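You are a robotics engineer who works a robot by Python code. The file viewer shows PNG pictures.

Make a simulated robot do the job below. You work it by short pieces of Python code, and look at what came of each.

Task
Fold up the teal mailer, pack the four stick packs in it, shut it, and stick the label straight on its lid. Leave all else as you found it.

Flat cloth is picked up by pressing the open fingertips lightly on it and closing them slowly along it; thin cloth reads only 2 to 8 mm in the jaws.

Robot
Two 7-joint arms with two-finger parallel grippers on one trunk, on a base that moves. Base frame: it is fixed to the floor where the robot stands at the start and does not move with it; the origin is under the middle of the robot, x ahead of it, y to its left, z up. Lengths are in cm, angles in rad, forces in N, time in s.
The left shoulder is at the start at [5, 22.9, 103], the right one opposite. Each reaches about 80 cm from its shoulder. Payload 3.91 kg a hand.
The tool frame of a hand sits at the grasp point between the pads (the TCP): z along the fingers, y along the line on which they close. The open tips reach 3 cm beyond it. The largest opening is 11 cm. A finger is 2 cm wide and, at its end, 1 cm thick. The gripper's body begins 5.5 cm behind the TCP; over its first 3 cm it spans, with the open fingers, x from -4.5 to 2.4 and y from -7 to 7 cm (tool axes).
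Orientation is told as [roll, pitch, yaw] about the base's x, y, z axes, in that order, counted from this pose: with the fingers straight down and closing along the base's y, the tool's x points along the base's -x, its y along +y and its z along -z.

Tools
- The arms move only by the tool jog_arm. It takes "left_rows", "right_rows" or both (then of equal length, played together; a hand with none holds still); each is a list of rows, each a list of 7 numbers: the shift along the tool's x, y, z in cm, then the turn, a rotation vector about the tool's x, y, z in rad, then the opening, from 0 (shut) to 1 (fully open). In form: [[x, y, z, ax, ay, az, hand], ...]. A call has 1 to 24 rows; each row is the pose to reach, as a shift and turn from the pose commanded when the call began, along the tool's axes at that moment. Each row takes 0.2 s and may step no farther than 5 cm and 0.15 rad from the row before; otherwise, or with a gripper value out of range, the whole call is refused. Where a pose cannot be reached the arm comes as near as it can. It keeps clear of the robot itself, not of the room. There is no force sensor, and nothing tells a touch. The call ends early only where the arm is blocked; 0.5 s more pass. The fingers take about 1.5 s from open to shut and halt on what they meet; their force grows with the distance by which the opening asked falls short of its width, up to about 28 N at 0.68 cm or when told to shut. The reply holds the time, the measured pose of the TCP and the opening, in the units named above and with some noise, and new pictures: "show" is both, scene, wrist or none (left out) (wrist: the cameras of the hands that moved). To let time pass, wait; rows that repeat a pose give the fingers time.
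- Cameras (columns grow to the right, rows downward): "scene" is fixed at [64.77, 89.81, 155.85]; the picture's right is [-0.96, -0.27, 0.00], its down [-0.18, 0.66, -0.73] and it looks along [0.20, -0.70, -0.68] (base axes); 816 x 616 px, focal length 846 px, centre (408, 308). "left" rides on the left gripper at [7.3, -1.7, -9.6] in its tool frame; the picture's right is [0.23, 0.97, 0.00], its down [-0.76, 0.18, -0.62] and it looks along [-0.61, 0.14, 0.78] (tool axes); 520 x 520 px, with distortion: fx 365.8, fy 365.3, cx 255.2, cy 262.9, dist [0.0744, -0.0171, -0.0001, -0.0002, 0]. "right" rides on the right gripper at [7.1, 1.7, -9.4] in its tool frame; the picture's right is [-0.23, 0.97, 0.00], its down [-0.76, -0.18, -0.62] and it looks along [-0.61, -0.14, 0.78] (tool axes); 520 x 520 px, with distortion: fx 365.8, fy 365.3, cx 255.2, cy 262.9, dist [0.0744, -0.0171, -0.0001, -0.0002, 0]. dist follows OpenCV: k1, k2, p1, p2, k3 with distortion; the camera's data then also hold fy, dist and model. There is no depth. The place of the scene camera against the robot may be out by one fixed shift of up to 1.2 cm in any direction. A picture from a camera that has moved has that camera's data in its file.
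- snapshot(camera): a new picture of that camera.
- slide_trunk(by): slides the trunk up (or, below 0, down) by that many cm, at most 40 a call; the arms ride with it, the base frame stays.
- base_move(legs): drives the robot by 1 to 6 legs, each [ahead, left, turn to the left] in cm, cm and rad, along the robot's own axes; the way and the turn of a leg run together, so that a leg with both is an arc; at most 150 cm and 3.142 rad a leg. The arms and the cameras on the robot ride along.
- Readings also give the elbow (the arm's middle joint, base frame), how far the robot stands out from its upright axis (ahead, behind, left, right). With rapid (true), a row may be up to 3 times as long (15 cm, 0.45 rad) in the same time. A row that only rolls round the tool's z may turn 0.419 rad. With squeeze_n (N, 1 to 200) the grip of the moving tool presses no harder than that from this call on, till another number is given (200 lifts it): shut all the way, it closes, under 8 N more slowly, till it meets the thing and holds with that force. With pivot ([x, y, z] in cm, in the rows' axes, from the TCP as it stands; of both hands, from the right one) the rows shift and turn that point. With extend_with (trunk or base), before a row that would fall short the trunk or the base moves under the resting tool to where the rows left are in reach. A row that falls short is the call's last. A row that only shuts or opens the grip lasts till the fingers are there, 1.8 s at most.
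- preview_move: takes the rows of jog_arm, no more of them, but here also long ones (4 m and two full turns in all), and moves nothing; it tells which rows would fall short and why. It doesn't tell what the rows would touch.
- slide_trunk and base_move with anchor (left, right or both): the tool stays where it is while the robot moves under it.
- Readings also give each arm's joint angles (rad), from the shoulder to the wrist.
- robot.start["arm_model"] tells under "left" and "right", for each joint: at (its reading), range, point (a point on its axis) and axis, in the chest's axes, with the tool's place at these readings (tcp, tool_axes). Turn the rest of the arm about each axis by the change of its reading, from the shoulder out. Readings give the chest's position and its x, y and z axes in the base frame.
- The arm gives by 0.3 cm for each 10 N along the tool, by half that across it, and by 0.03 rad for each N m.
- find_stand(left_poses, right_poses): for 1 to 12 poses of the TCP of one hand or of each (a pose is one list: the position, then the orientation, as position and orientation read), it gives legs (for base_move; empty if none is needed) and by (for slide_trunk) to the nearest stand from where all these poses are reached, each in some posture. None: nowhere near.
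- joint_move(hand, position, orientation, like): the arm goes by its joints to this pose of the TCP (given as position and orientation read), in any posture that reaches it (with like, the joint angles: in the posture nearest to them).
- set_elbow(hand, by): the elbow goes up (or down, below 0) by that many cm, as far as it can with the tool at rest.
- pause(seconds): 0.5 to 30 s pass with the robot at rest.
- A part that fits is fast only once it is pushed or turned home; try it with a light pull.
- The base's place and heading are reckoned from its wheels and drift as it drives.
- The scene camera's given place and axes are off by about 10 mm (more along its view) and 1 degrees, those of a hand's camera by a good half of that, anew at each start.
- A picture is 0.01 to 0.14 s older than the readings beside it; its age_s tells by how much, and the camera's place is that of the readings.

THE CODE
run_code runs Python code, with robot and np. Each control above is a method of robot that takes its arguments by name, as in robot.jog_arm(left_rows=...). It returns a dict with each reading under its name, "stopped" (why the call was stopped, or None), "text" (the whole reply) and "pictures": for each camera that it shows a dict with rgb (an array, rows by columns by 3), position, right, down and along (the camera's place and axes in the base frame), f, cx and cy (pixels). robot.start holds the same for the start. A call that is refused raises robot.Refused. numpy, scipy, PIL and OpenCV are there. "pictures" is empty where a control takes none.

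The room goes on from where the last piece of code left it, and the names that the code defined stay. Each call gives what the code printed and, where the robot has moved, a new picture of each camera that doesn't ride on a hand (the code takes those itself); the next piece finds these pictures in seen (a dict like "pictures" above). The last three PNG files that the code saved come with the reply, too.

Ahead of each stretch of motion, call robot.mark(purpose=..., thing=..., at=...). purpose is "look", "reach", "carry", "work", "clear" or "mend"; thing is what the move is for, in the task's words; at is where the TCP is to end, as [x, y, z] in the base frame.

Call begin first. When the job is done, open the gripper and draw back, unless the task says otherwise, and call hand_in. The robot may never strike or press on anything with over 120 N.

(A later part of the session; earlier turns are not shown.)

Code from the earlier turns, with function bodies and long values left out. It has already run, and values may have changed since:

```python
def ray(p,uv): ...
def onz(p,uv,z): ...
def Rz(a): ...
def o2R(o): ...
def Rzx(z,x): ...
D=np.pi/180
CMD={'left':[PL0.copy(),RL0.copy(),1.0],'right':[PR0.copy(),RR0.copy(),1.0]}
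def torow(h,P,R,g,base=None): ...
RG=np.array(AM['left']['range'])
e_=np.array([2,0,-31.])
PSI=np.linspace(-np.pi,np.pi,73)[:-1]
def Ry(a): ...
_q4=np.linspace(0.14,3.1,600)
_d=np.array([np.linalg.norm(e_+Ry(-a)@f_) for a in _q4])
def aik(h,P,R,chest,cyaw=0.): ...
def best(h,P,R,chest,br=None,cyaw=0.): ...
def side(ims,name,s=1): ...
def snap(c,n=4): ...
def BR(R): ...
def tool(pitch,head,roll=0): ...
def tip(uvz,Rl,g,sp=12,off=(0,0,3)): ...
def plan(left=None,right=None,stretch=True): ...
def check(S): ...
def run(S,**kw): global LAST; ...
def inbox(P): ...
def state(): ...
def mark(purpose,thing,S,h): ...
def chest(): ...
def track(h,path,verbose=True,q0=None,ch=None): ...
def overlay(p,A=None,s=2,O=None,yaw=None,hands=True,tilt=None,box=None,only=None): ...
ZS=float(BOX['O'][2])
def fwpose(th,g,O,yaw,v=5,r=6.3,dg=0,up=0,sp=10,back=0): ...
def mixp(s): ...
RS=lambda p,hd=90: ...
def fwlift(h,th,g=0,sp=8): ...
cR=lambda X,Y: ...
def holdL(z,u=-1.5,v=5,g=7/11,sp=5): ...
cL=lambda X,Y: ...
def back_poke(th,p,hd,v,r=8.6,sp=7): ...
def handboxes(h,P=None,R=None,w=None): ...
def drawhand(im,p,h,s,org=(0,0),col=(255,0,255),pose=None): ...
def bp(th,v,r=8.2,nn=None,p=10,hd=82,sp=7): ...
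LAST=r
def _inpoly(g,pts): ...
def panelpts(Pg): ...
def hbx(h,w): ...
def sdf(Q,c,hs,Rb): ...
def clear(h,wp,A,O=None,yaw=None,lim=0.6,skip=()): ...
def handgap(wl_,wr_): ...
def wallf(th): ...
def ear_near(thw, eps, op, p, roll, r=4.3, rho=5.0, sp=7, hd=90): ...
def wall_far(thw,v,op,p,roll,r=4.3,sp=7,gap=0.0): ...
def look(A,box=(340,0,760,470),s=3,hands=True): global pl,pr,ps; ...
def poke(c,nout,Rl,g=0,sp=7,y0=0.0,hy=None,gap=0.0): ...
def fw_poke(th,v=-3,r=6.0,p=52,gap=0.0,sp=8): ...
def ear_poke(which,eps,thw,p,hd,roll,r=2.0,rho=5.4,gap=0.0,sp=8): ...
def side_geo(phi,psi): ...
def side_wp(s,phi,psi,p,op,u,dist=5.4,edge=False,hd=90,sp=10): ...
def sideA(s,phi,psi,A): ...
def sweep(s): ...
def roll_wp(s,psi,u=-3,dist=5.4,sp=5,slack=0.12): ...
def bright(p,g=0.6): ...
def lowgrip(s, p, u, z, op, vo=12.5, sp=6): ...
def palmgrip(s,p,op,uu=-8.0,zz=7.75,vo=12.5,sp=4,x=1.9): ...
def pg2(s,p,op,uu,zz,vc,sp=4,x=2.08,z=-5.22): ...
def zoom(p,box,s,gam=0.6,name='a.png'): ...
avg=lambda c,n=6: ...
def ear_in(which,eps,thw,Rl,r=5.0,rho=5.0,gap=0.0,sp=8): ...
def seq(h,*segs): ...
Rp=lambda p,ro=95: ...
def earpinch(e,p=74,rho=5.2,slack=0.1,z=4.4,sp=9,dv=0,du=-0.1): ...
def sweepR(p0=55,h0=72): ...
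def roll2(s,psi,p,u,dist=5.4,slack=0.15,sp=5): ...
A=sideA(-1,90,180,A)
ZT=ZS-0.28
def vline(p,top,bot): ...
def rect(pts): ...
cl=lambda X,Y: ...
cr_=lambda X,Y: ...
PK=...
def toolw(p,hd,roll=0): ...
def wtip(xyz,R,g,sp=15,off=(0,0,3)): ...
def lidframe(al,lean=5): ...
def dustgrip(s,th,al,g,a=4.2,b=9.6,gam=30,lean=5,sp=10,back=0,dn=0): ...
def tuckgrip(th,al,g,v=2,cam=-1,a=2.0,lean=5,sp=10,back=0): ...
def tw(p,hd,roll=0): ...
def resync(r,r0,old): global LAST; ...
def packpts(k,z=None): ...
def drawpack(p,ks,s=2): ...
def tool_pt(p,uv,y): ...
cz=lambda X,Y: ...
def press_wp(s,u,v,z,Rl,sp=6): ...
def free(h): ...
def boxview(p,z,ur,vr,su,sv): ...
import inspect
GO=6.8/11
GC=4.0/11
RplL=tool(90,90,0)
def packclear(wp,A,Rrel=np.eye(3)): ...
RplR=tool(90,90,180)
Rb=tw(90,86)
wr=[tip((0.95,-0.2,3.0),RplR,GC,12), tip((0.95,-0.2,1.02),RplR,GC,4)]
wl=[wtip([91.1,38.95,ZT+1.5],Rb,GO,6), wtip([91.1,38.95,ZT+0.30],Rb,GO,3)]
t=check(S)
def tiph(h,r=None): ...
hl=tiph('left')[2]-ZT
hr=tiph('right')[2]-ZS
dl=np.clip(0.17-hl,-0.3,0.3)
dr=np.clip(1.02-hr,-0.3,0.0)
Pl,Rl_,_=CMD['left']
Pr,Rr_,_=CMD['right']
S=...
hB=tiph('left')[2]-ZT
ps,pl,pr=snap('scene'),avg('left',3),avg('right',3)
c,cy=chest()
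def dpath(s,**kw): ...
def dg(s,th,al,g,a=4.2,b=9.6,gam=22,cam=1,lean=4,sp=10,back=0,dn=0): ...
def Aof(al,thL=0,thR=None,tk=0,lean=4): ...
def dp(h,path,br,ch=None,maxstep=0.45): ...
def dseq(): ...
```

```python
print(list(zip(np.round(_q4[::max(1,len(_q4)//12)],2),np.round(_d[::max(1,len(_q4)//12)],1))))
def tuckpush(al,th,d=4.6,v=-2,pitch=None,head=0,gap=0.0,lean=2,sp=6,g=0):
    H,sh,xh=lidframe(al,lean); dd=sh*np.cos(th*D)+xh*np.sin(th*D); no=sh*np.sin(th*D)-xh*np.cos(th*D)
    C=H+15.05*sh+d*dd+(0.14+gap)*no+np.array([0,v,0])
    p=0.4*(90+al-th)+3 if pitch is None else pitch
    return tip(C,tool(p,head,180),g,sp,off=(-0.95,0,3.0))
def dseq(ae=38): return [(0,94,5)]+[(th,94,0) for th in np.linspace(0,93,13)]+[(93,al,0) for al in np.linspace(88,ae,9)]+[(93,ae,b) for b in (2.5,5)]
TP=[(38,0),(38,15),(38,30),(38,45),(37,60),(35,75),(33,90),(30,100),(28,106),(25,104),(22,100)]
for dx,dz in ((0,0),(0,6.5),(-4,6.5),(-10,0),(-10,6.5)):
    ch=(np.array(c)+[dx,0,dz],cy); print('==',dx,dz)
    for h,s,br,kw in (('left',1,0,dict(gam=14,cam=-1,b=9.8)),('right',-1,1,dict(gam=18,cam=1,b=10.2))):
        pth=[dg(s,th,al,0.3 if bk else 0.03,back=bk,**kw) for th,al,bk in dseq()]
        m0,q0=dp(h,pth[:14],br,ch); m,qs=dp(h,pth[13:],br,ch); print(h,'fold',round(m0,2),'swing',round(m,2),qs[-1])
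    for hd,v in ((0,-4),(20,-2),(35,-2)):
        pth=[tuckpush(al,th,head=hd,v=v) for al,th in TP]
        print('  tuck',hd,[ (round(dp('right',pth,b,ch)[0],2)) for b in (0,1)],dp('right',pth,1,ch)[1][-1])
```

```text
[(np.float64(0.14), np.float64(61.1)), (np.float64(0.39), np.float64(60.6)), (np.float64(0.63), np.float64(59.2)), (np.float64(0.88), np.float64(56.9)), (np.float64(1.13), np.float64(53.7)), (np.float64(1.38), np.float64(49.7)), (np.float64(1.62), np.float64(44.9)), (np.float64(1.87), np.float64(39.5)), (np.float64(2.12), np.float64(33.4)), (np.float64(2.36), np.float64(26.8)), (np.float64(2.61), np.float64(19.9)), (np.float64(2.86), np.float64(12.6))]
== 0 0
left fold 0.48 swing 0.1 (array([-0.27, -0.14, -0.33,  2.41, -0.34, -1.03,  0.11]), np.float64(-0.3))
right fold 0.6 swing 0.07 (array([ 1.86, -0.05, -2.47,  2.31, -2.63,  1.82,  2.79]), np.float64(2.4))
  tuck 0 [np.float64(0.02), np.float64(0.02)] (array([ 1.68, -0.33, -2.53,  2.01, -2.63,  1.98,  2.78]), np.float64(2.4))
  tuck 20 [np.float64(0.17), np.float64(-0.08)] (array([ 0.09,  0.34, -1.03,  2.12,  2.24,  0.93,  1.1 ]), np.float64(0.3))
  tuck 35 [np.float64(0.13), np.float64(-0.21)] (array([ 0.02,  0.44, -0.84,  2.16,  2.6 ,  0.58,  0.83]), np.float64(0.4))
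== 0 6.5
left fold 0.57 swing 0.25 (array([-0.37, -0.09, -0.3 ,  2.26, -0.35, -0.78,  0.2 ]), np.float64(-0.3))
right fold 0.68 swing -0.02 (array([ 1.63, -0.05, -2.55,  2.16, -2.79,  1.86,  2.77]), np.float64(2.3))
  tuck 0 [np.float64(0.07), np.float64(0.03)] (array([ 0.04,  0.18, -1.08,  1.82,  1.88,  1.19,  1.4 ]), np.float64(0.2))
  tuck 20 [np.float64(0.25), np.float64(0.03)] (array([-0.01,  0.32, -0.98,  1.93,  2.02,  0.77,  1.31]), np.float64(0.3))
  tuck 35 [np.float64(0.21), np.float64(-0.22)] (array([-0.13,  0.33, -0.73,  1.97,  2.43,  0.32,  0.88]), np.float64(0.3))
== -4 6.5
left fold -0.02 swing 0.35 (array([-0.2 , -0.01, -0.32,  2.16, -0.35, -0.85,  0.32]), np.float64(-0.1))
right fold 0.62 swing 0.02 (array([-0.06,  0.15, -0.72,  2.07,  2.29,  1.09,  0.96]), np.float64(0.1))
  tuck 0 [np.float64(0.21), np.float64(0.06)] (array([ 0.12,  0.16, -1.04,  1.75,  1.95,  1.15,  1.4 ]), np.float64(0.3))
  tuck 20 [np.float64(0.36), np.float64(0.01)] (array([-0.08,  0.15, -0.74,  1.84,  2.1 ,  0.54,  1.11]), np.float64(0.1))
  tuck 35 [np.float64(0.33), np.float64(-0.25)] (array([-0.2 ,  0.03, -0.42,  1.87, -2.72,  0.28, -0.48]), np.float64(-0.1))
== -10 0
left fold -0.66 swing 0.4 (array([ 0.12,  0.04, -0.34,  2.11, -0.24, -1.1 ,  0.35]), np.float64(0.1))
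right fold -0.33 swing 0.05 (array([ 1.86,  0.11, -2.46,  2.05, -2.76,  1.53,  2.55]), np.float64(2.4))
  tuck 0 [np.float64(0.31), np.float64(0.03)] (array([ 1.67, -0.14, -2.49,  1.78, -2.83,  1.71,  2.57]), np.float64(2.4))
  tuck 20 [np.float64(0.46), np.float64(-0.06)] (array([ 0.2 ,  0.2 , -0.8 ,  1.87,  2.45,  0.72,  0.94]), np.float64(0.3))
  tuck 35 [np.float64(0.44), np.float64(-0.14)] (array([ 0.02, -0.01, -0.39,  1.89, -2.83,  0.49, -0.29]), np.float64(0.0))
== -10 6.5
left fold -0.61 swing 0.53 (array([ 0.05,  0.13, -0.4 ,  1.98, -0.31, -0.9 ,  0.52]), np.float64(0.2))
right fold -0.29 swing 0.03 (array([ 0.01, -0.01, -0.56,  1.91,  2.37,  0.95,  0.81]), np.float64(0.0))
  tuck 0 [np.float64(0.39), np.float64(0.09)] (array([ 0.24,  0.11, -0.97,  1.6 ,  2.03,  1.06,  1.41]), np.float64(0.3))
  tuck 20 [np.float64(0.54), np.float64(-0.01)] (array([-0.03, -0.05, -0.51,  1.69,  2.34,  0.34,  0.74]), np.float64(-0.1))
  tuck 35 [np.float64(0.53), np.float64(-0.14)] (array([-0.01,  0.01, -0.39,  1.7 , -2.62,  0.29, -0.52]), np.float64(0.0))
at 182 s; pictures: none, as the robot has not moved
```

```python
KL=dict(gam=14,cam=-1,b=9.8,a=4.2); KR=dict(gam=10,cam=1,b=10.2,a=4.0)
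for h,s,br,kw in (('left',1,0,KL),('right',-1,1,KR),('right',-1,1,dict(gam=5,cam=1,b=10.2,a=4.2))):
    pth=[dg(s,th,al,0.3 if bk else 0.03,back=bk,**kw) for th,al,bk in dseq()]
    m0,q0=dp(h,pth[:14],br); m,qs=dp(h,pth[13:],br); print(h,kw,'fold',round(m0,2),'swing',round(m,2),qs[-1])
    o=track(h,pth,q0=q0[0][0]); print([round(x[2],2) for x in o])
    for (th,al,bk),w in list(zip(dseq(),pth))[::1]:
        c_=clear(h,w,Aof(al,th),lim=1.3,skip=('dL' if s>0 else 'dR',))
        if c_: print('    ',round(th),round(al),bk,c_)
    rows=[torow(h,*w[:3]) for w in [pth[i] for i in (0,1,3,5,7,9,11,13,14,15,16,17,18,19,20,21,22,23,24)]]
    print(robot.preview_move(**{h+'_rows':rows})['text'])
```

```text
left {'gam': 14, 'cam': -1, 'b': 9.8, 'a': 4.2} fold 0.48 swing 0.1 (array([-0.27, -0.14, -0.33,  2.41, -0.34, -1.03,  0.11]), np.float64(-0.3))
left min margin 0.10 at row 25/25 [ 1.62  0.61 -2.28  2.41 -0.02 -1.62  2.15] max step 0.23 end [ 1.62  0.61 -2.28  2.41 -0.02 -1.62  2.15] psi 1.9
[np.float64(0.48), np.float64(0.53), np.float64(0.52), np.float64(0.51), np.float64(0.5), np.float64(0.5), np.float64(0.49), np.float64(0.49), np.float64(0.5), np.float64(0.5), np.float64(0.51), np.float64(0.52), np.float64(0.53), np.float64(0.54), np.float64(0.53), np.float64(0.51), np.float64(0.48), np.float64(0.45), np.float64(0.39), np.float64(0.32), np.float64(0.27), np.float64(0.26), np.float64(0.25), np.float64(0.18), np.float64(0.1)]
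every row is in reach
right {'gam': 10, 'cam': 1, 'b': 10.2, 'a': 4.0} fold 0.54 swing 0.16 (array([ 1.91,  0.1 , -2.36,  2.35, -2.59,  1.67,  2.63]), np.float64(2.3))
right min margin 0.14 at row 23/25 [ 1.8   0.21 -2.35  2.2  -2.73  1.59  2.47] max step 0.19 end [ 1.86  0.15 -2.32  2.35 -2.63  1.72  2.56] psi 2.2
[np.float64(0.54), np.float64(0.53), np.float64(0.53), np.float64(0.52), np.float64(0.52), np.float64(0.52), np.float64(0.52), np.float64(0.53), np.float64(0.53), np.float64(0.54), np.float64(0.55), np.float64(0.56), np.float64(0.57), np.float64(0.58), np.float64(0.57), np.float64(0.56), np.float64(0.55), np.float64(0.54), np.float64(0.45), np.float64(0.38), np.float64(0.33), np.float64(0.24), np.float64(0.14), np.float64(0.18), np.float64(0.16)]
     0 94 0 cam/Tk 0.5
     8 94 0 cam/Tk 0.7
     16 94 0 cam/Tk 0.9
     23 94 0 cam/Tk 1.2
every row is in reach
right {'gam': 5, 'cam': 1, 'b': 10.2, 'a': 4.2} fold 0.49 swing 0.16 (array([ 1.71,  0.34, -2.12,  2.35, -2.66,  1.73,  2.29]), np.float64(1.9))
right min margin 0.16 at row 25/25 [ 1.91  0.2  -2.29  2.35 -2.55  1.6   2.51] max step 0.23 end [ 1.91  0.2  -2.29  2.35 -2.55  1.6   2.51] psi 2.2
[np.float64(0.49), np.float64(0.54), np.float64(0.54), np.float64(0.54), np.float64(0.54), np.float64(0.54), np.float64(0.54), np.float64(0.54), np.float64(0.55), np.float64(0.55), np.float64(0.56), np.float64(0.56), np.float64(0.57), np.float64(0.58), np.float64(0.57), np.float64(0.57), np.float64(0.56), np.float64(0.54), np.float64(0.49), np.float64(0.41), np.float64(0.35), np.float64(0.31), np.float64(0.22), np.float64(0.23), np.float64(0.16)]
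     0 94 0 cam/Tk 0.1
     8 94 0 cam/Tk 0.5
     16 94 0 cam/Tk 0.8
     23 94 0 cam/Tk 1.1
every row is in reach
at 182 s; pictures: scene
```

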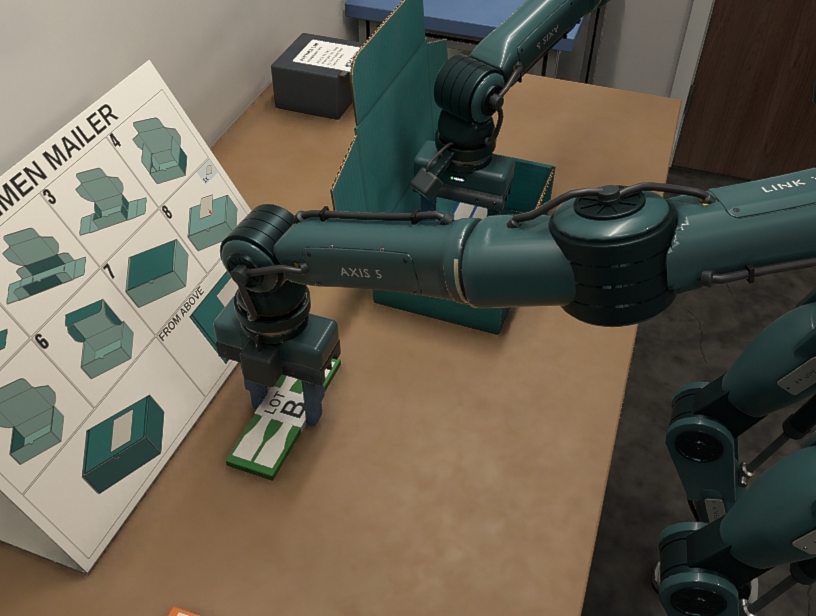

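```python
KR=dict(gam=14,cam=1,b=10.6,a=4.2); KL=dict(gam=14,cam=-1,b=10.0,a=4.2)
Pl,Rl_,_=CMD['left']; tB=Pl+3*Rl_[:,2]
wl=[wtip(tB+[0,0,2.2],Rl_,GC,6), tip((4.0,29.5,9.0),RplL,GC,13), tip((0.8,21,11.5),RplL,GC,18), tip((0.8,3,11.5),RplL,GC,20), tip((0.85,-0.1,9),RplL,GC,14), tip((0.85,-0.1,3.6),RplL,GC,12), tip((0.85,-0.1,2.0),RplL,GC,4)]
wr=[tip((0.95,-0.2,4),RplR,GO,12), tip((0.7,-1.2,10.5),RplR,GO,22), tip((0.5,-16,16),RplR,0.5,22), tip((4,-18.5,24),tool(82,90,180),0.35,20), dg(-1,0,94,0.3,back=6.5,sp=12,**KR)]
S=plan(left=wl,right=wr,stretch=False); t=check(S)
track('left',S['left']); track('right',S['right'])
for h in S:
    for i,w in enumerate(S[h]):
        c_=clear(h,w,A,lim=1.2)
        if c_: print(h,i,c_)
hg=[handgap(a,b)[0] for a,b in zip(S['left'],S['right'])]; print(hg)
pc=[packclear(w,A) for w in S['left']]; print(pc)
```

```text
19 rows; every row is in reach
left min margin 0.40 at row 15/19 [ 1.58  0.2  -1.78  1.31  1.64 -1.37  2.6 ] max step 0.20 end [ 1.48  0.17 -1.83  1.25  1.57 -1.28  2.59] psi 1.7
right min margin 0.45 at row 12/19 [ 1.84  0.46 -1.76  1.02 -1.09  1.56 -0.93] max step 0.18 end [ 1.84  0.46 -1.76  1.02 -1.09  1.56 -0.93] psi 1.7
[11.9, 12.7, 13.3, 15.7, 18.5, 20.4, 20.9, 20.7, 21.0, 19.4, 16.8, 12.9, 9.2, 7.1, 6.7, 8.0, 9.5, 10.1, 10.7]
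[(9.9, 'oL'), (9.9, 'oL'), (8.6, 'dL'), (7.2, 'dL'), (5.8, 'dL'), (4.4, 'dL'), (3.4, 'dL'), (3.3, 'sL'), (3.3, 'sL'), (3.3, 'sL'), (3.3, 'sL'), (3.3, 'sL'), (3.3, 'sL'), (2.6, 'iL'), (2.6, 'iR'), (2.6, 'iR'), (2.6, 'iR'), (2.6, 'fl'), (1.8, 'fl')]
at 182 s; pictures: scene
```

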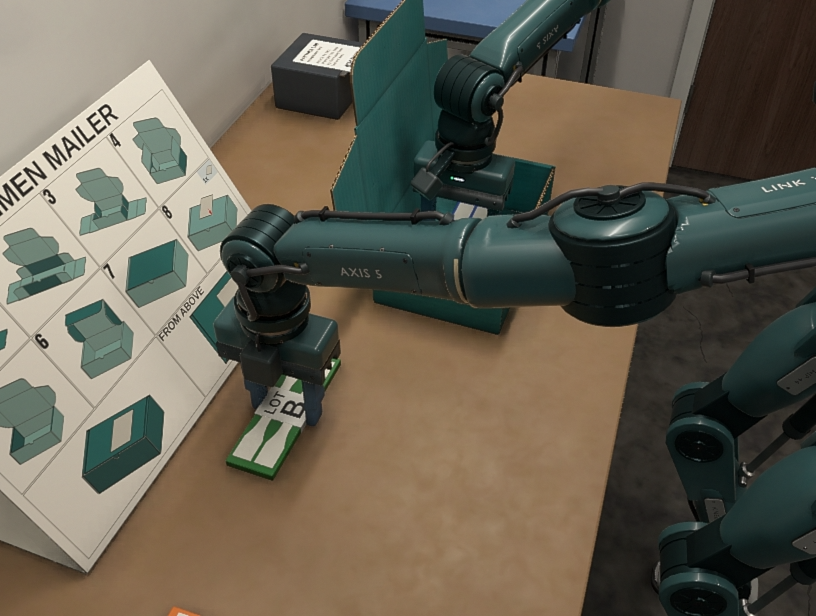

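```python
assert 'every row' in t
mark('carry','stick pack B',S,'left'); run(S)
print(tiph('left')[2]-ZS, 'want', 1.6+hB)
ps,pl,pr=snap('scene'),avg('left',3),avg('right',3)
side([overlay(pl,A,hands=False),overlay(pr,A,hands=False)],'b.png',0.8)
```

```text
left tip(box) [ 1.1  -0.02  2.18] err [0.25 0.06 0.18] [-0.001 -0.002  0.002] w 5.11 q [ 1.48  0.17 -1.82  1.24  1.57 -1.29  2.58]
right tip(box) [  9.49 -16.88  24.75] err [ 0.05 -0.2   0.27] [-0.004  0.001  0.001] w 3.33 q [ 1.78  0.46 -1.62  1.   -1.2   1.62 -0.92]
t 186.4 chest [29.18, 6.96, 121.95]
2.1801904262091654 want 1.690184426214151
at 186 s; pictures: scene, b.png
```

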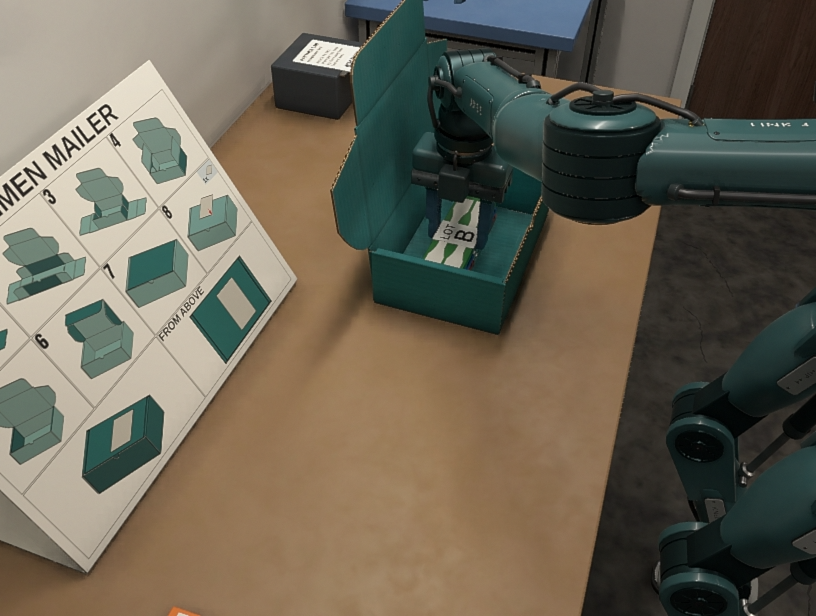

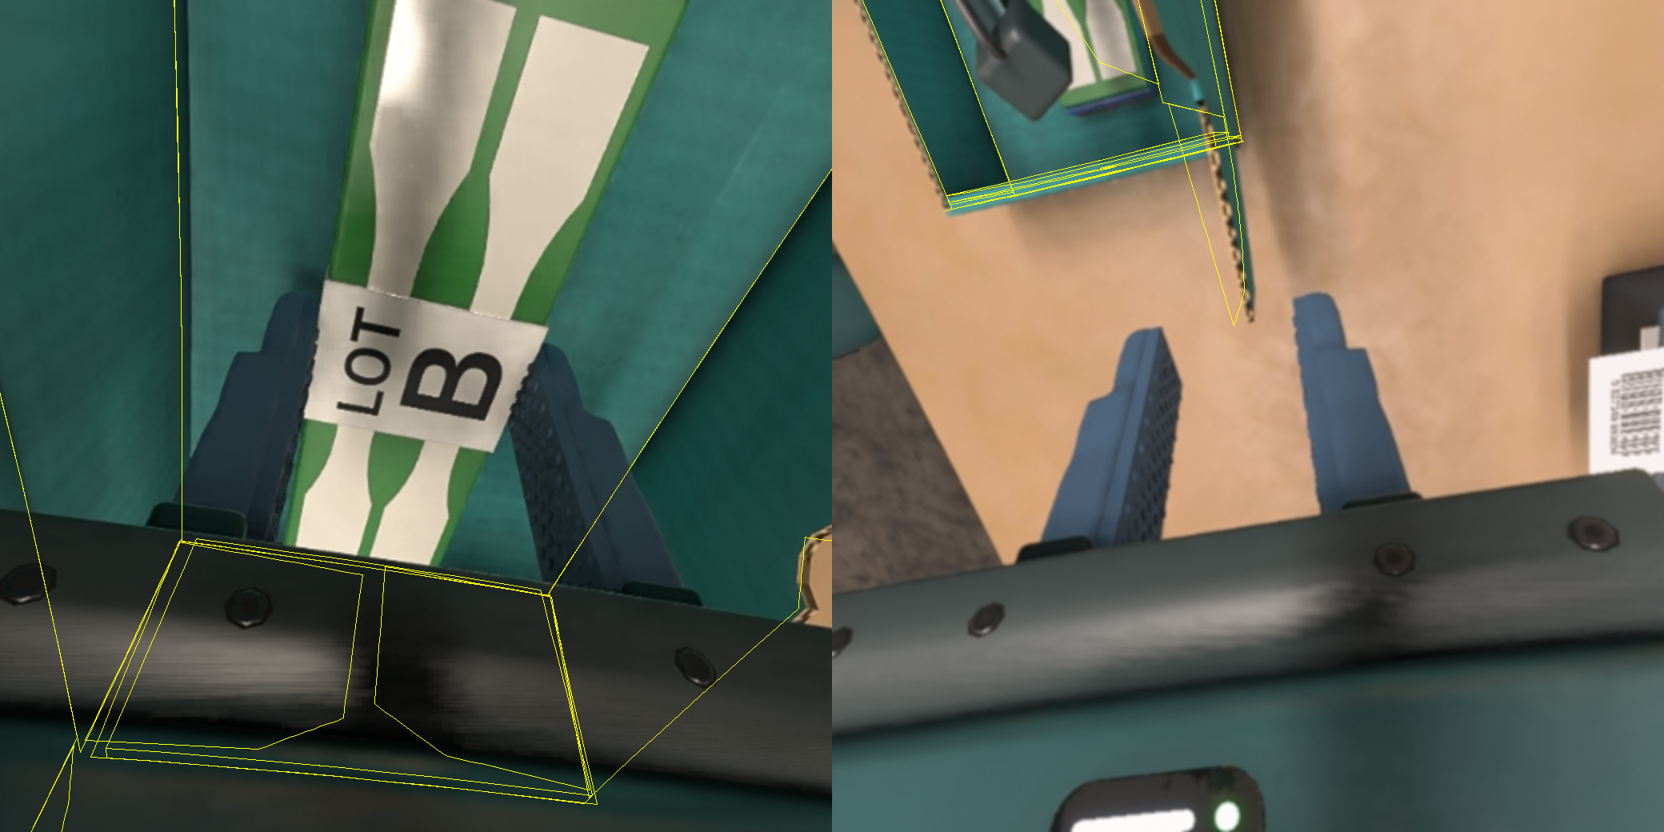

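```python
Rd=tw(78,0)
Pl,Rl_,_=CMD['left']; P1=Pl+np.array([-0.15,0,-0.36])
seg1=[(P1,Rl_,GC,3,0.4)]; seg2=[(P1,Rl_,GO,5,0.6)]
S=seq('left',seg1,seg2); mark('carry','stick pack B',S,'left'); run(S)
wl=[tip((0.8,-0.1,4.5),RplL,GO,10), tip((0.7,1.5,10.5),RplL,GO,20), tip((-0.5,18,12),tool(90,75,0),GO,23), tip((-0.5,42,10),tool(82,25,0),GO,23), wtip([83.2,63.5,ZT+7],Rd,GO,20), wtip([83.6,65.2,ZT+4.5],Rd,GO,10)]
S=plan(left=wl); t=check(S); track('left',S['left'])
for i,w in enumerate(S['left']):
    c_=clear('left',w,A,lim=1.2)
    if c_: print(i,c_)
print(min(handgap(a,CMD['right']) for a in S['left']))
g_=wtip([83.8,65.2,ZT+0.35],Rd,GO); print(best('left',g_[0],g_[1],chest()[0]), robot.preview_move(left_rows=[torow('left',*g_[:3])])['text'])
if 'every row' in t:
    mark('reach','stick pack D',S,'left'); run(S)
    ps,pl,pr=snap('scene'),avg('left',3),avg('right',3)
    side([drawpack(pl,'D'),overlay(pr,A,hands=False)],'b.png',0.8)
```

```text
left tip(box) [ 0.74 -0.18  1.79] err [ 0.07 -0.07  0.15] [-0.     0.01  -0.001] w 6.85 q [ 1.47  0.16 -1.82  1.23  1.57 -1.3   2.57]
right tip(box) [  9.45 -16.9   24.73] err [ 0.01 -0.22  0.25] [-0.004  0.001  0.001] w 3.33 q [ 1.78  0.46 -1.62  1.   -1.2   1.62 -0.92]
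t 187.7 chest [29.14, 6.95, 121.93]
18 rows; every row is in reach
left min margin 0.40 at row 2/18 [ 1.56  0.21 -1.79  1.32  1.62 -1.35  2.6 ] max step 0.27 end [ 1.38  1.03 -1.64  0.77  1.73 -1.14 -0.29] psi 1.7
(7.5, 'Lcam/Rtip-')
 0.63[-0.3,2.4]  0.34[0.3,2.4] every row is in reach
left tip(box) [ 0.54 56.37  4.29] err [-0.05  0.01  0.07] [-0.001 -0.001  0.008] w 6.83 q [ 1.42  1.04 -1.7   0.78  1.76 -1.13 -0.28]
right tip(box) [  9.54 -16.89  24.7 ] err [ 0.1  -0.22  0.22] [-0.004  0.001  0.001] w 3.33 q [ 1.79  0.46 -1.63  1.   -1.19  1.62 -0.92]
t 191.8 chest [29.18, 6.96, 121.7]
at 192 s; pictures: scene, b.png
```

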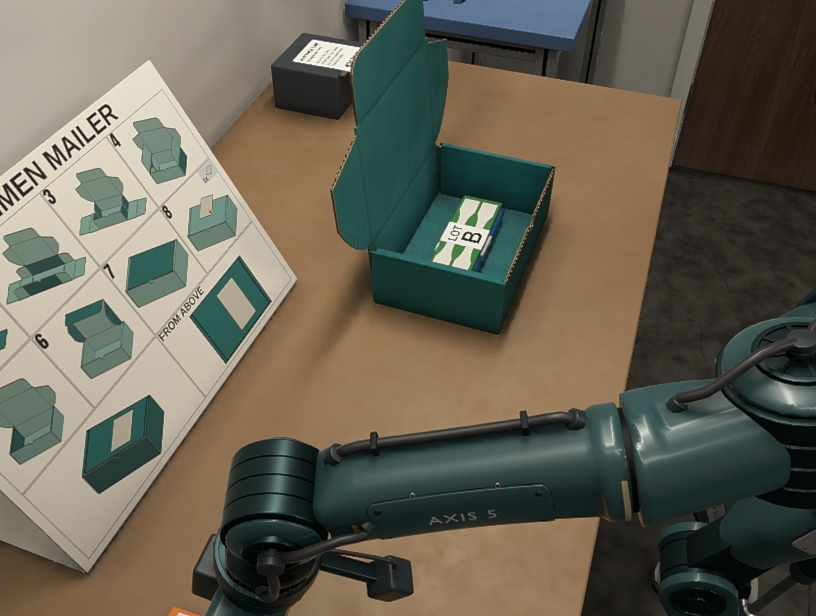

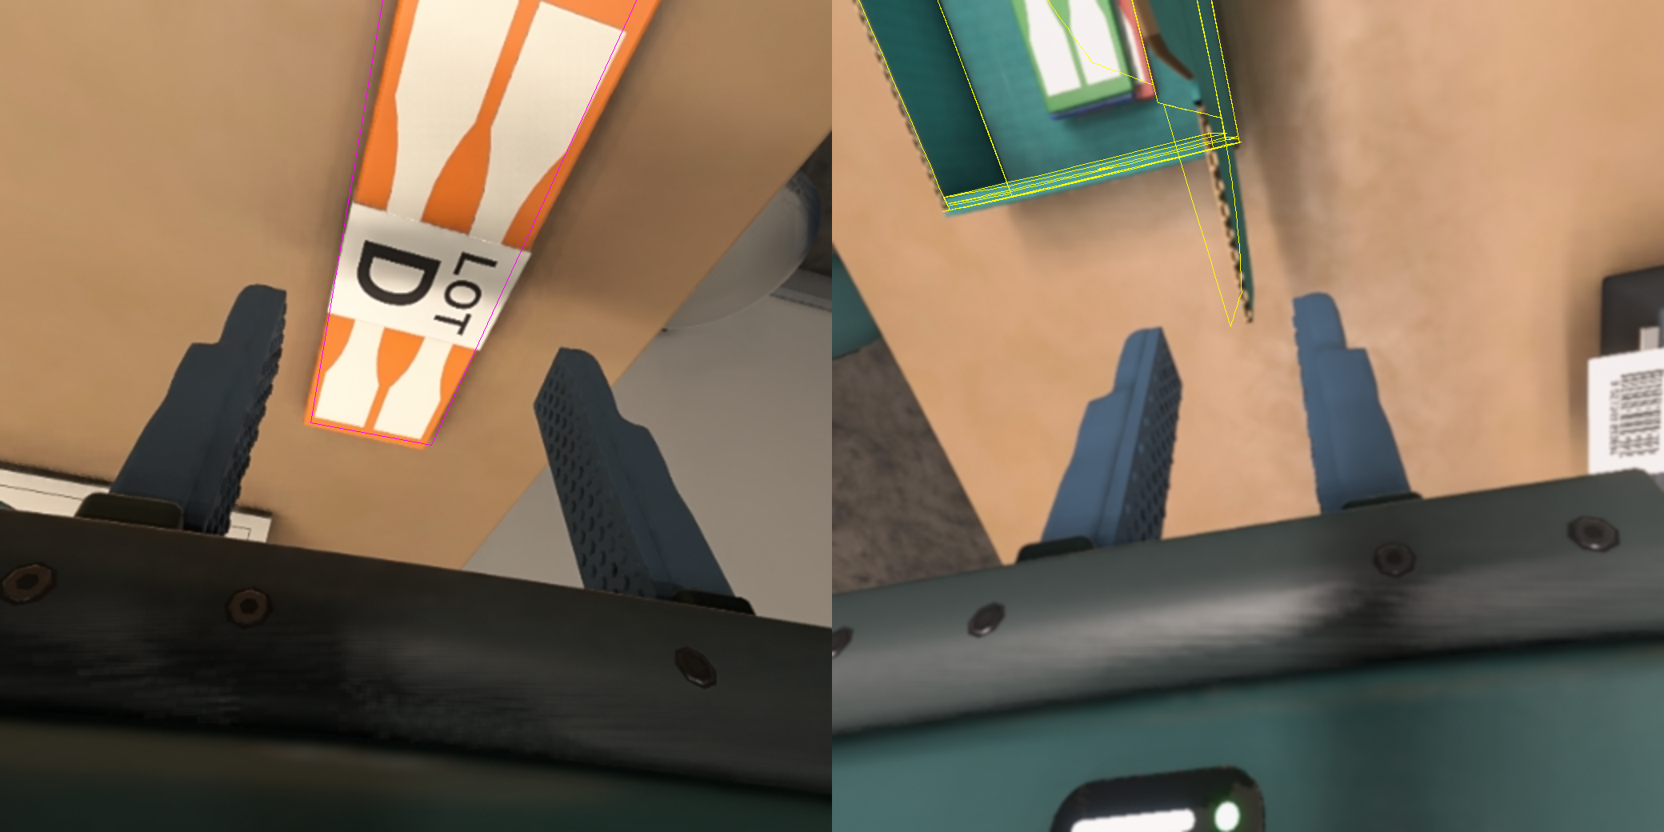

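```python
f_=lambda p,x,y,z: onz(p,(x/1.6-0.5,y/1.6-0.5),z)
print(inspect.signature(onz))
pts=[f_(pl,*q,ZT+0.85) for q in [(305,424),(425,448),(397,0),(659,0),(354,203),(531,253),(329,313),(481,350)]]
pts=np.array(pts).reshape(-1,3); print(pts.round(2))
cD=pts[4:].mean(0); d1=pts[0]-pts[2]; d2=pts[1]-pts[3]; print(cD, np.degrees(np.arctan2(d1[1],d1[0])),np.degrees(np.arctan2(d2[1],d2[0])))
ps=avg('scene',6)
zoom(ps,(420,180,520,290),9,0.7,'a.png'); zoom(pr,(90,0,250,130),6,0.7,'b.png')
```

```text
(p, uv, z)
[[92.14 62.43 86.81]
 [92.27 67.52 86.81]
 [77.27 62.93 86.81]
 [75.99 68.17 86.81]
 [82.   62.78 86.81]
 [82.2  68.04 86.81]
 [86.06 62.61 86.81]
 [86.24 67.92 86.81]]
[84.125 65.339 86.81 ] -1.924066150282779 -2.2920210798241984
at 192 s; pictures: a.png, b.png
```

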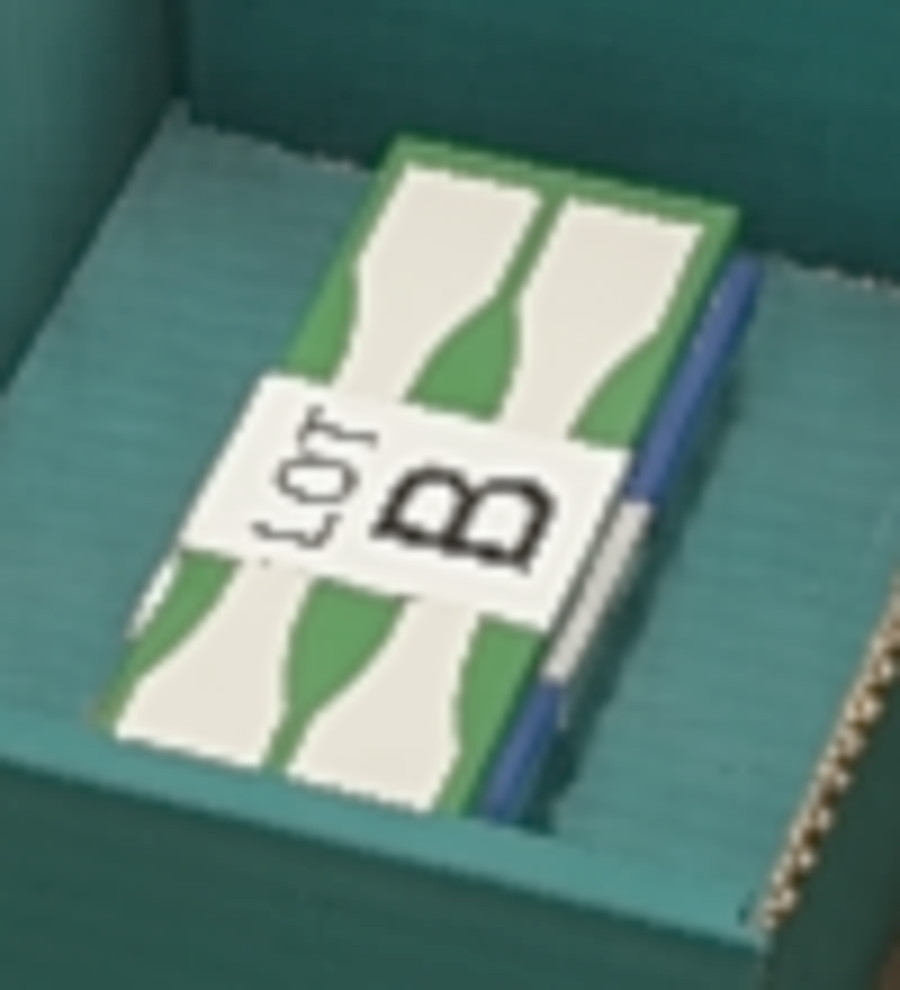

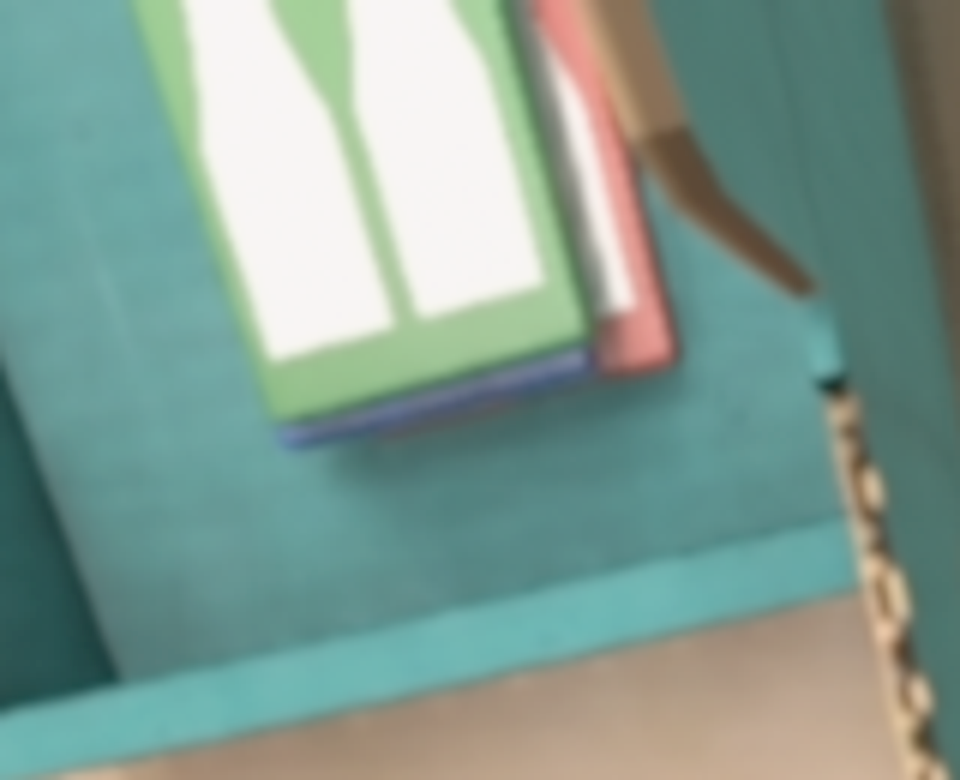

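```python
def tri(obs):
    M=np.zeros((3,3)); b=np.zeros(3)
    for p,uv in obs:
        d=np.array(ray(p,uv)).reshape(-1)[-3:]; d=d/np.linalg.norm(d); Pm=np.eye(3)-np.outer(d,d); M+=Pm; b+=Pm@np.array(p['position'])
    return np.linalg.solve(M,b)
for a,b in (((463.9,194.5),(187,56.2)),((501.5,202.5),(135.3,69.8))): print(inbox(tri([(ps,a),(pr,b)])).round(2))
PK['D']=(np.array([84.05,65.33]),-2.0); Rd=tw(78,-2)
S=plan(left=[wtip([83.95,65.33,ZT+1.6],Rd,GO,6), wtip([84.0,65.33,ZT+0.42],Rd,GO,3)]); t=check(S); assert 'every row' in t
mark('reach','stick pack D',S,'left'); run(S)
hl=tiph('left')[2]-ZT; print(hl); dl=np.clip(0.33-hl,-0.3,0.3)
Pl,Rl_,_=CMD['left']
S=plan(left=[(Pl+[0,0,dl],Rl_,GO-0.03,5,0.2),(Pl+[0,0,dl],Rl_,GC,5,0.6)]); r=run(S)
hD=tiph('left')[2]-ZT; print('hD',hD)
pl=avg('left',3); drawpack(pl,'D').save('b.png')
RplD=tool(78,-90,0)
Pl,Rl_,_=CMD['left']; tD=Pl+3*Rl_[:,2]
wl=[wtip(tD+[0,0,2.2],Rl_,GC,6), tip((-0.5,48,8),tool(78,-22,0),GC,16), tip((-0.8,22,12.3),tool(78,-75,0),GC,20), tip((0.1,4,12),RplD,GC,20), tip((0.2,0,9),RplD,GC,14), tip((0.2,-0.2,5),RplD,GC,10), tip((0.2,-0.2,3.7),RplD,GC,4)]
S=plan(left=wl); t=check(S); track('left',S['left'])
for i,w in enumerate(S['left']):
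    c_=clear('left',w,A,lim=1.2)
    if c_: print(i,c_)
Rrel=Rl_.T@Rz(-2*D); Rrel=Rrel
print([packclear(w,A,Rrel) for w in S['left']])
```

```text
[ 2.95 -8.36  3.13]
[-2.11 -8.38  3.13]
5 rows; every row is in reach
left tip(box) [ 0.98 56.55  0.19] err [0.01 0.02 0.06] [0.004 0.002 0.004] w 6.83 q [ 1.34  0.95 -1.74  0.63  1.87 -1.06 -0.41]
right tip(box) [  9.58 -16.86  24.6 ] err [ 0.14 -0.19  0.12] [-0.004  0.001  0.001] w 3.33 q [ 1.79  0.45 -1.63  1.   -1.19  1.62 -0.92]
t 193.2 chest [29.2, 7.04, 121.63]
0.4742507367789841
left tip(box) [ 1.01 56.47 -0.01] err [ 0.03 -0.06 -0.  ] [0.004 0.002 0.006] w 5.11 q [ 1.34  0.95 -1.74  0.63  1.87 -1.06 -0.4 ]
right tip(box) [  9.57 -16.87  24.59] err [ 0.13 -0.2   0.11] [-0.004  0.001  0.001] w 3.33 q [ 1.79  0.45 -1.63  1.   -1.19  1.62 -0.92]
t 194.1 chest [29.2, 7.03, 121.63]
hD 0.27425073677898126
22 rows; every row is in reach
Traceback (most recent call last):
  File "code135", line 18, in <module>
    S=plan(left=wl); t=check(S); track('left',S['left'])
                                 ~~~~~^^^^^^^^^^^^^^^^^^
  File "code15", line 8, in track
    Q,el,mg=aik(h,P,R,c,cy); cost=((Q-q)**2).sum(2)+20*np.clip(0.25-np.minimum(Q-RG[:,0],RG[:,1]-Q),0,9).__pow__(2).sum(2)
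            ~~~^^^^^^^^^^^^
  File "code11", line 14, in aik
    q4=np.interp(-d,-_d,_q4); w0=e_+Ry(-q4)@f_; n=w/d
                                    ~~~~~~~^~~
ValueError: matmul: Input operand 1 does not have enough dimensions (has 0, gufunc core with signature (n?,k),(k,m?)->(n?,m?) requires 1)
at 194 s; pictures: scene, b.png
```

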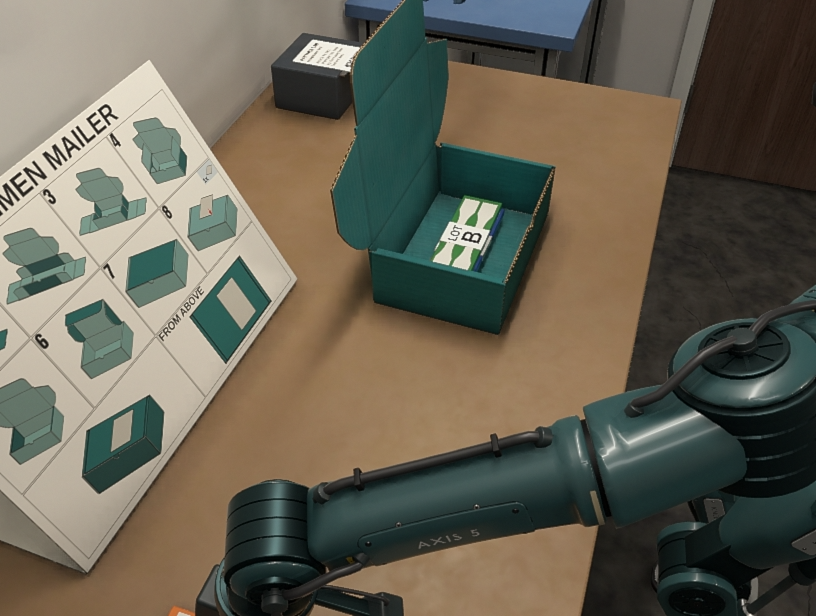

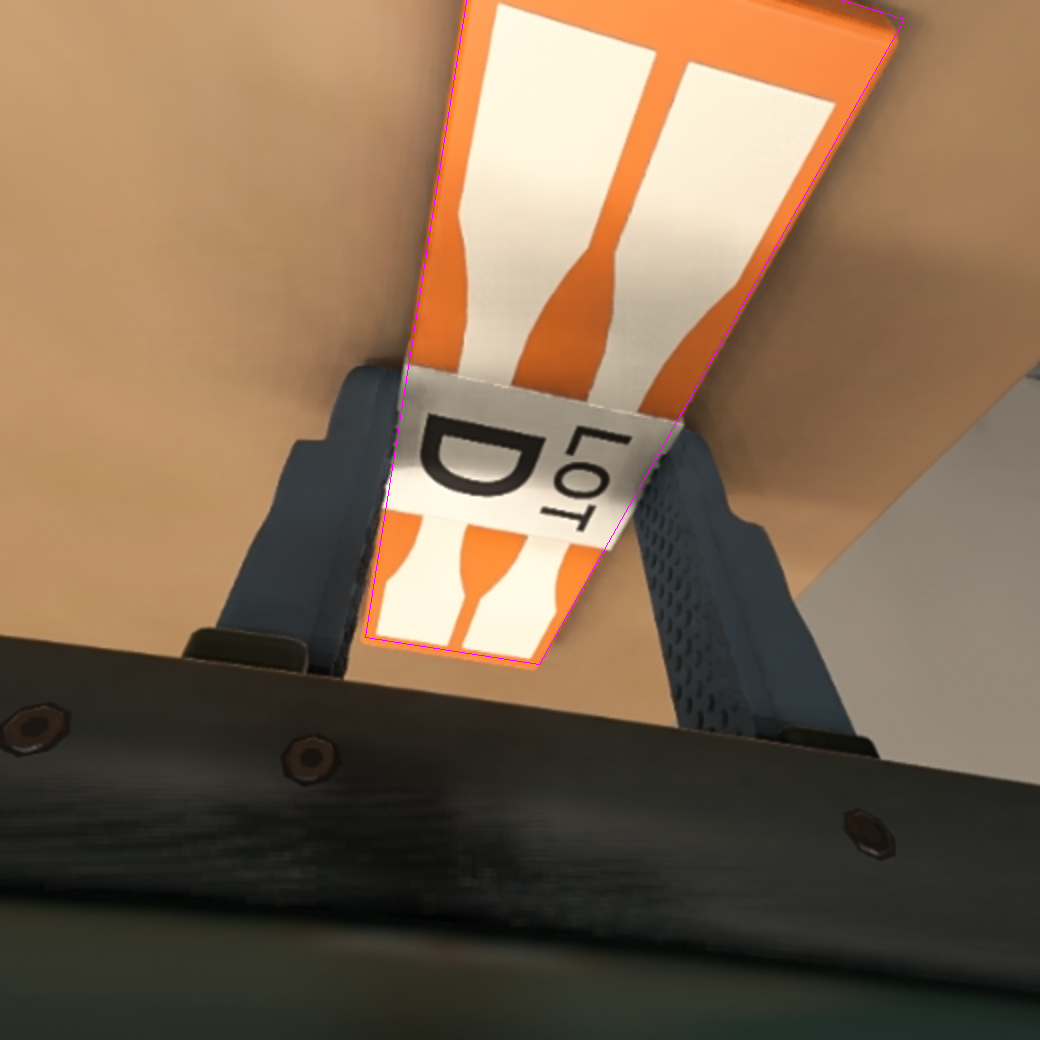

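```python
from scipy.optimize import least_squares
sol=least_squares(lambda x:[np.linalg.norm(e_+Ry(-q)@np.array([x[0],0,x[1]]))-d for q,d in zip(_q4[::10],_d[::10])],[-2,-28])
f_=np.array([sol.x[0],0,sol.x[1]]); print(e_,f_,sol.cost)
Q,el,mg=aik('left',np.array(LAST['left_position']),o2R(LAST['left_orientation']),*chest()); q=np.array(LAST['left_joint angles']); i=np.unravel_index(((Q-q)**2).sum(2).argmin(),Q.shape[:2]); print(Q[i].round(2),q)
track('left',S['left'])
for i,w in enumerate(S['left']):
    c_=clear('left',w,A,lim=1.2)
    if c_: print(i,c_)
Rrel=Rl_.T@Rz(-2*D)
pc=[packclear(w,A,Rrel) for w in S['left']]; print(pc)
if min(pc)[0]>1.5:
    mark('carry','stick pack D',S,'left'); run(S)
    ps,pl,pr=snap('scene'),avg('left',3),avg('right',3)
    side([overlay(pl,A,hands=False),overlay(pr,A,hands=False)],'b.png',0.8)
```

```text
[  2.   0. -31.] [ -2.   0. -30.] 2.4093921347649785e-19
[ 1.32  0.95 -1.68  0.64  1.82 -1.07 -0.4 ] [ 1.342  0.946 -1.742  0.632  1.868 -1.058 -0.405]
left min margin 0.54 at row 8/22 [ 1.8   1.09 -2.03  1.46  1.82 -1.15 -0.56] max step 0.19 end [ 1.57  0.3  -1.9   1.39  1.76 -1.07 -0.62] psi 1.8
[(38.5, 'dL'), (37.6, 'dL'), (33.6, 'dL'), (29.7, 'dL'), (25.9, 'dL'), (21.3, 'dL'), (16.9, 'dL'), (13.0, 'dL'), (9.8, 'dL'), (6.6, 'dL'), (3.9, 'dL'), (4.1, 'sL'), (4.0, 'sL'), (3.9, 'sL'), (3.9, 'sL'), (3.8, 'sL'), (2.9, 'sL'), (2.5, 'iL'), (2.7, 'iR'), (2.6, 'iR'), (2.6, 'iR'), (2.6, 'iR')]
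left tip(box) [ 0.4  -0.06  3.5 ] err [ 0.2   0.12 -0.2 ] [-0.001  0.     0.006] w 5.11 q [ 1.48  0.32 -1.77  1.38  1.66 -1.16 -0.61]
right tip(box) [  9.57 -16.87  24.58] err [ 0.13 -0.2   0.1 ] [-0.004  0.001  0.001] w 3.33 q [ 1.8   0.45 -1.64  0.99 -1.18  1.62 -0.92]
t 198.9 chest [29.12, 6.99, 121.41]
at 199 s; pictures: scene, b.png
```

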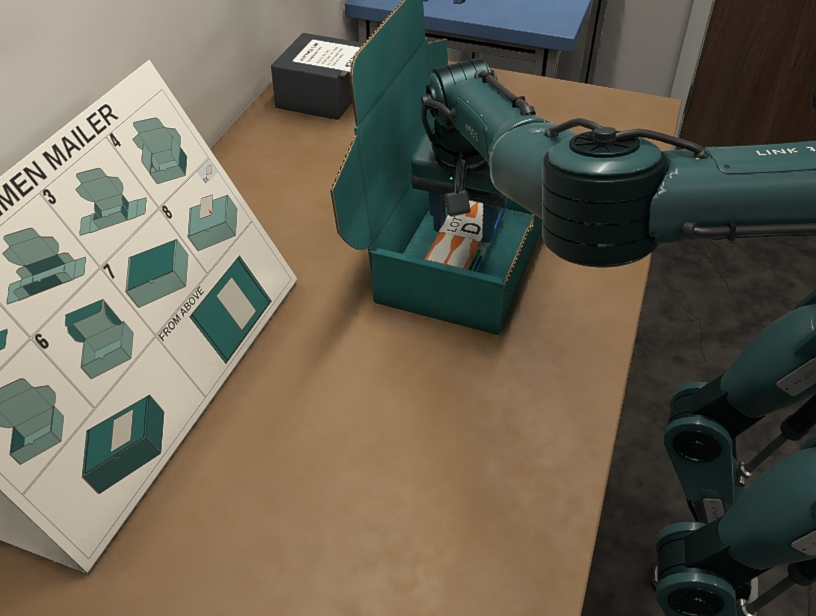

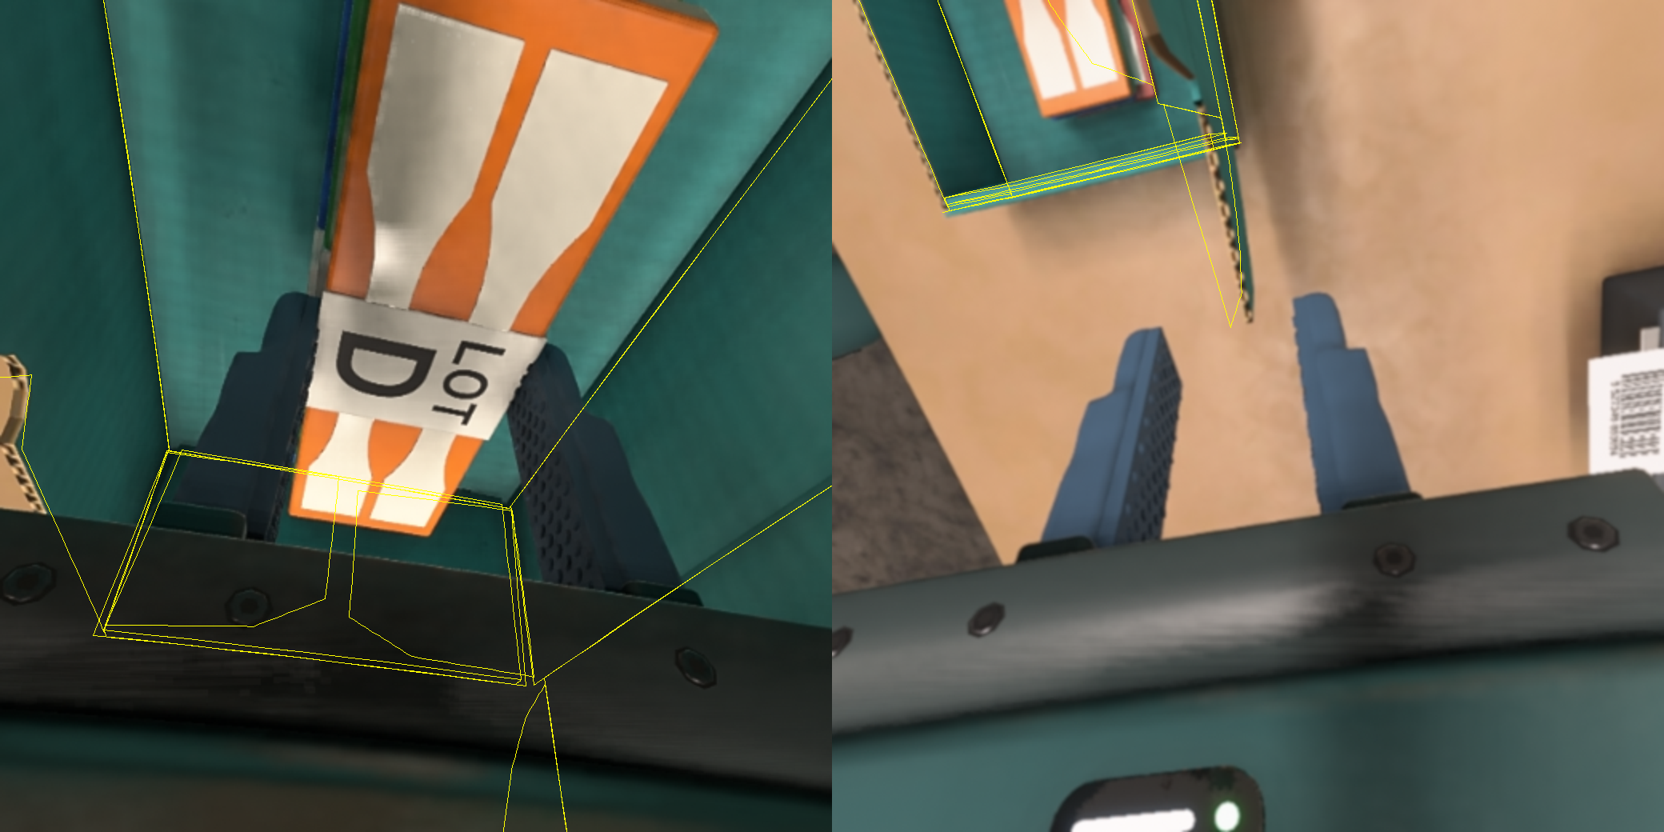

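```python
Pl,Rl_,_=CMD['left']; P1=Pl+np.array([0,0,-0.1])
S=seq('left',[(P1,Rl_,GC,3,0.2)],[(P1,Rl_,GO,5,0.6)]); mark('carry','stick pack D',S,'left'); run(S)
A=Aof(95); print({k:A[k] for k in ('Bk','Ld')})
wl=[tip((0.2,0.2,6),RplD,GO,10), tip((0.2,2.5,11),RplD,GO,20), tip((0.3,15,17),RplD,0.5,22), tip((4,18.0,24.5),RplD,0.35,20), dg(1,0,95,0.3,back=7,sp=12,**KL)]
S=plan(left=wl); t=check(S); track('left',S['left'])
bad=0
for i,w in enumerate(S['left']):
    c_=clear('left',w,A,lim=1.2)
    if c_: print(i,c_); bad=1
print(min(handgap(a,CMD['right']) for a in S['left']))
if 'every row' in t and not bad:
    mark('reach','left dust flap of the teal mailer',S,'left'); run(S)
    ps,pl,pr=avg('scene',4),avg('left',3),avg('right',3)
    side([overlay(pl,A,hands=False),overlay(pr,A,hands=False)],'b.png',0.8)
```

```text
left tip(box) [ 0.31 -0.13  3.41] err [ 0.11  0.05 -0.18] [ 0.003 -0.     0.008] w 6.83 q [ 1.48  0.32 -1.77  1.37  1.65 -1.16 -0.61]
right tip(box) [  9.55 -16.86  24.57] err [ 0.11 -0.19  0.09] [-0.004  0.001  0.001] w 3.33 q [ 1.8   0.45 -1.64  1.   -1.18  1.62 -0.92]
t 199.9 chest [29.1, 6.99, 121.41]
{'Bk': 86, 'Ld': -1}
11 rows; every row is in reach
left min margin 0.28 at row 11/11 [ 1.78  0.32 -1.66  0.65  1.97 -1.73 -1.27] max step 0.28 end [ 1.78  0.32 -1.66  0.65  1.97 -1.73 -1.27] psi 1.7
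(15.2, 'Lwrist/Rcam')
left tip(box) [ 9.88 16.68 24.27] err [ 0.15 -0.13 -0.08] [ 0.003 -0.002  0.006] w 3.3 q [ 1.75  0.32 -1.59  0.65  1.91 -1.74 -1.25]
right tip(box) [  9.56 -16.88  24.57] err [ 0.12 -0.21  0.09] [-0.004  0.001  0.001] w 3.33 q [ 1.8   0.45 -1.65  1.   -1.17  1.62 -0.93]
t 202.8 chest [29.2, 7.07, 121.48]
at 203 s; pictures: scene, b.png
```

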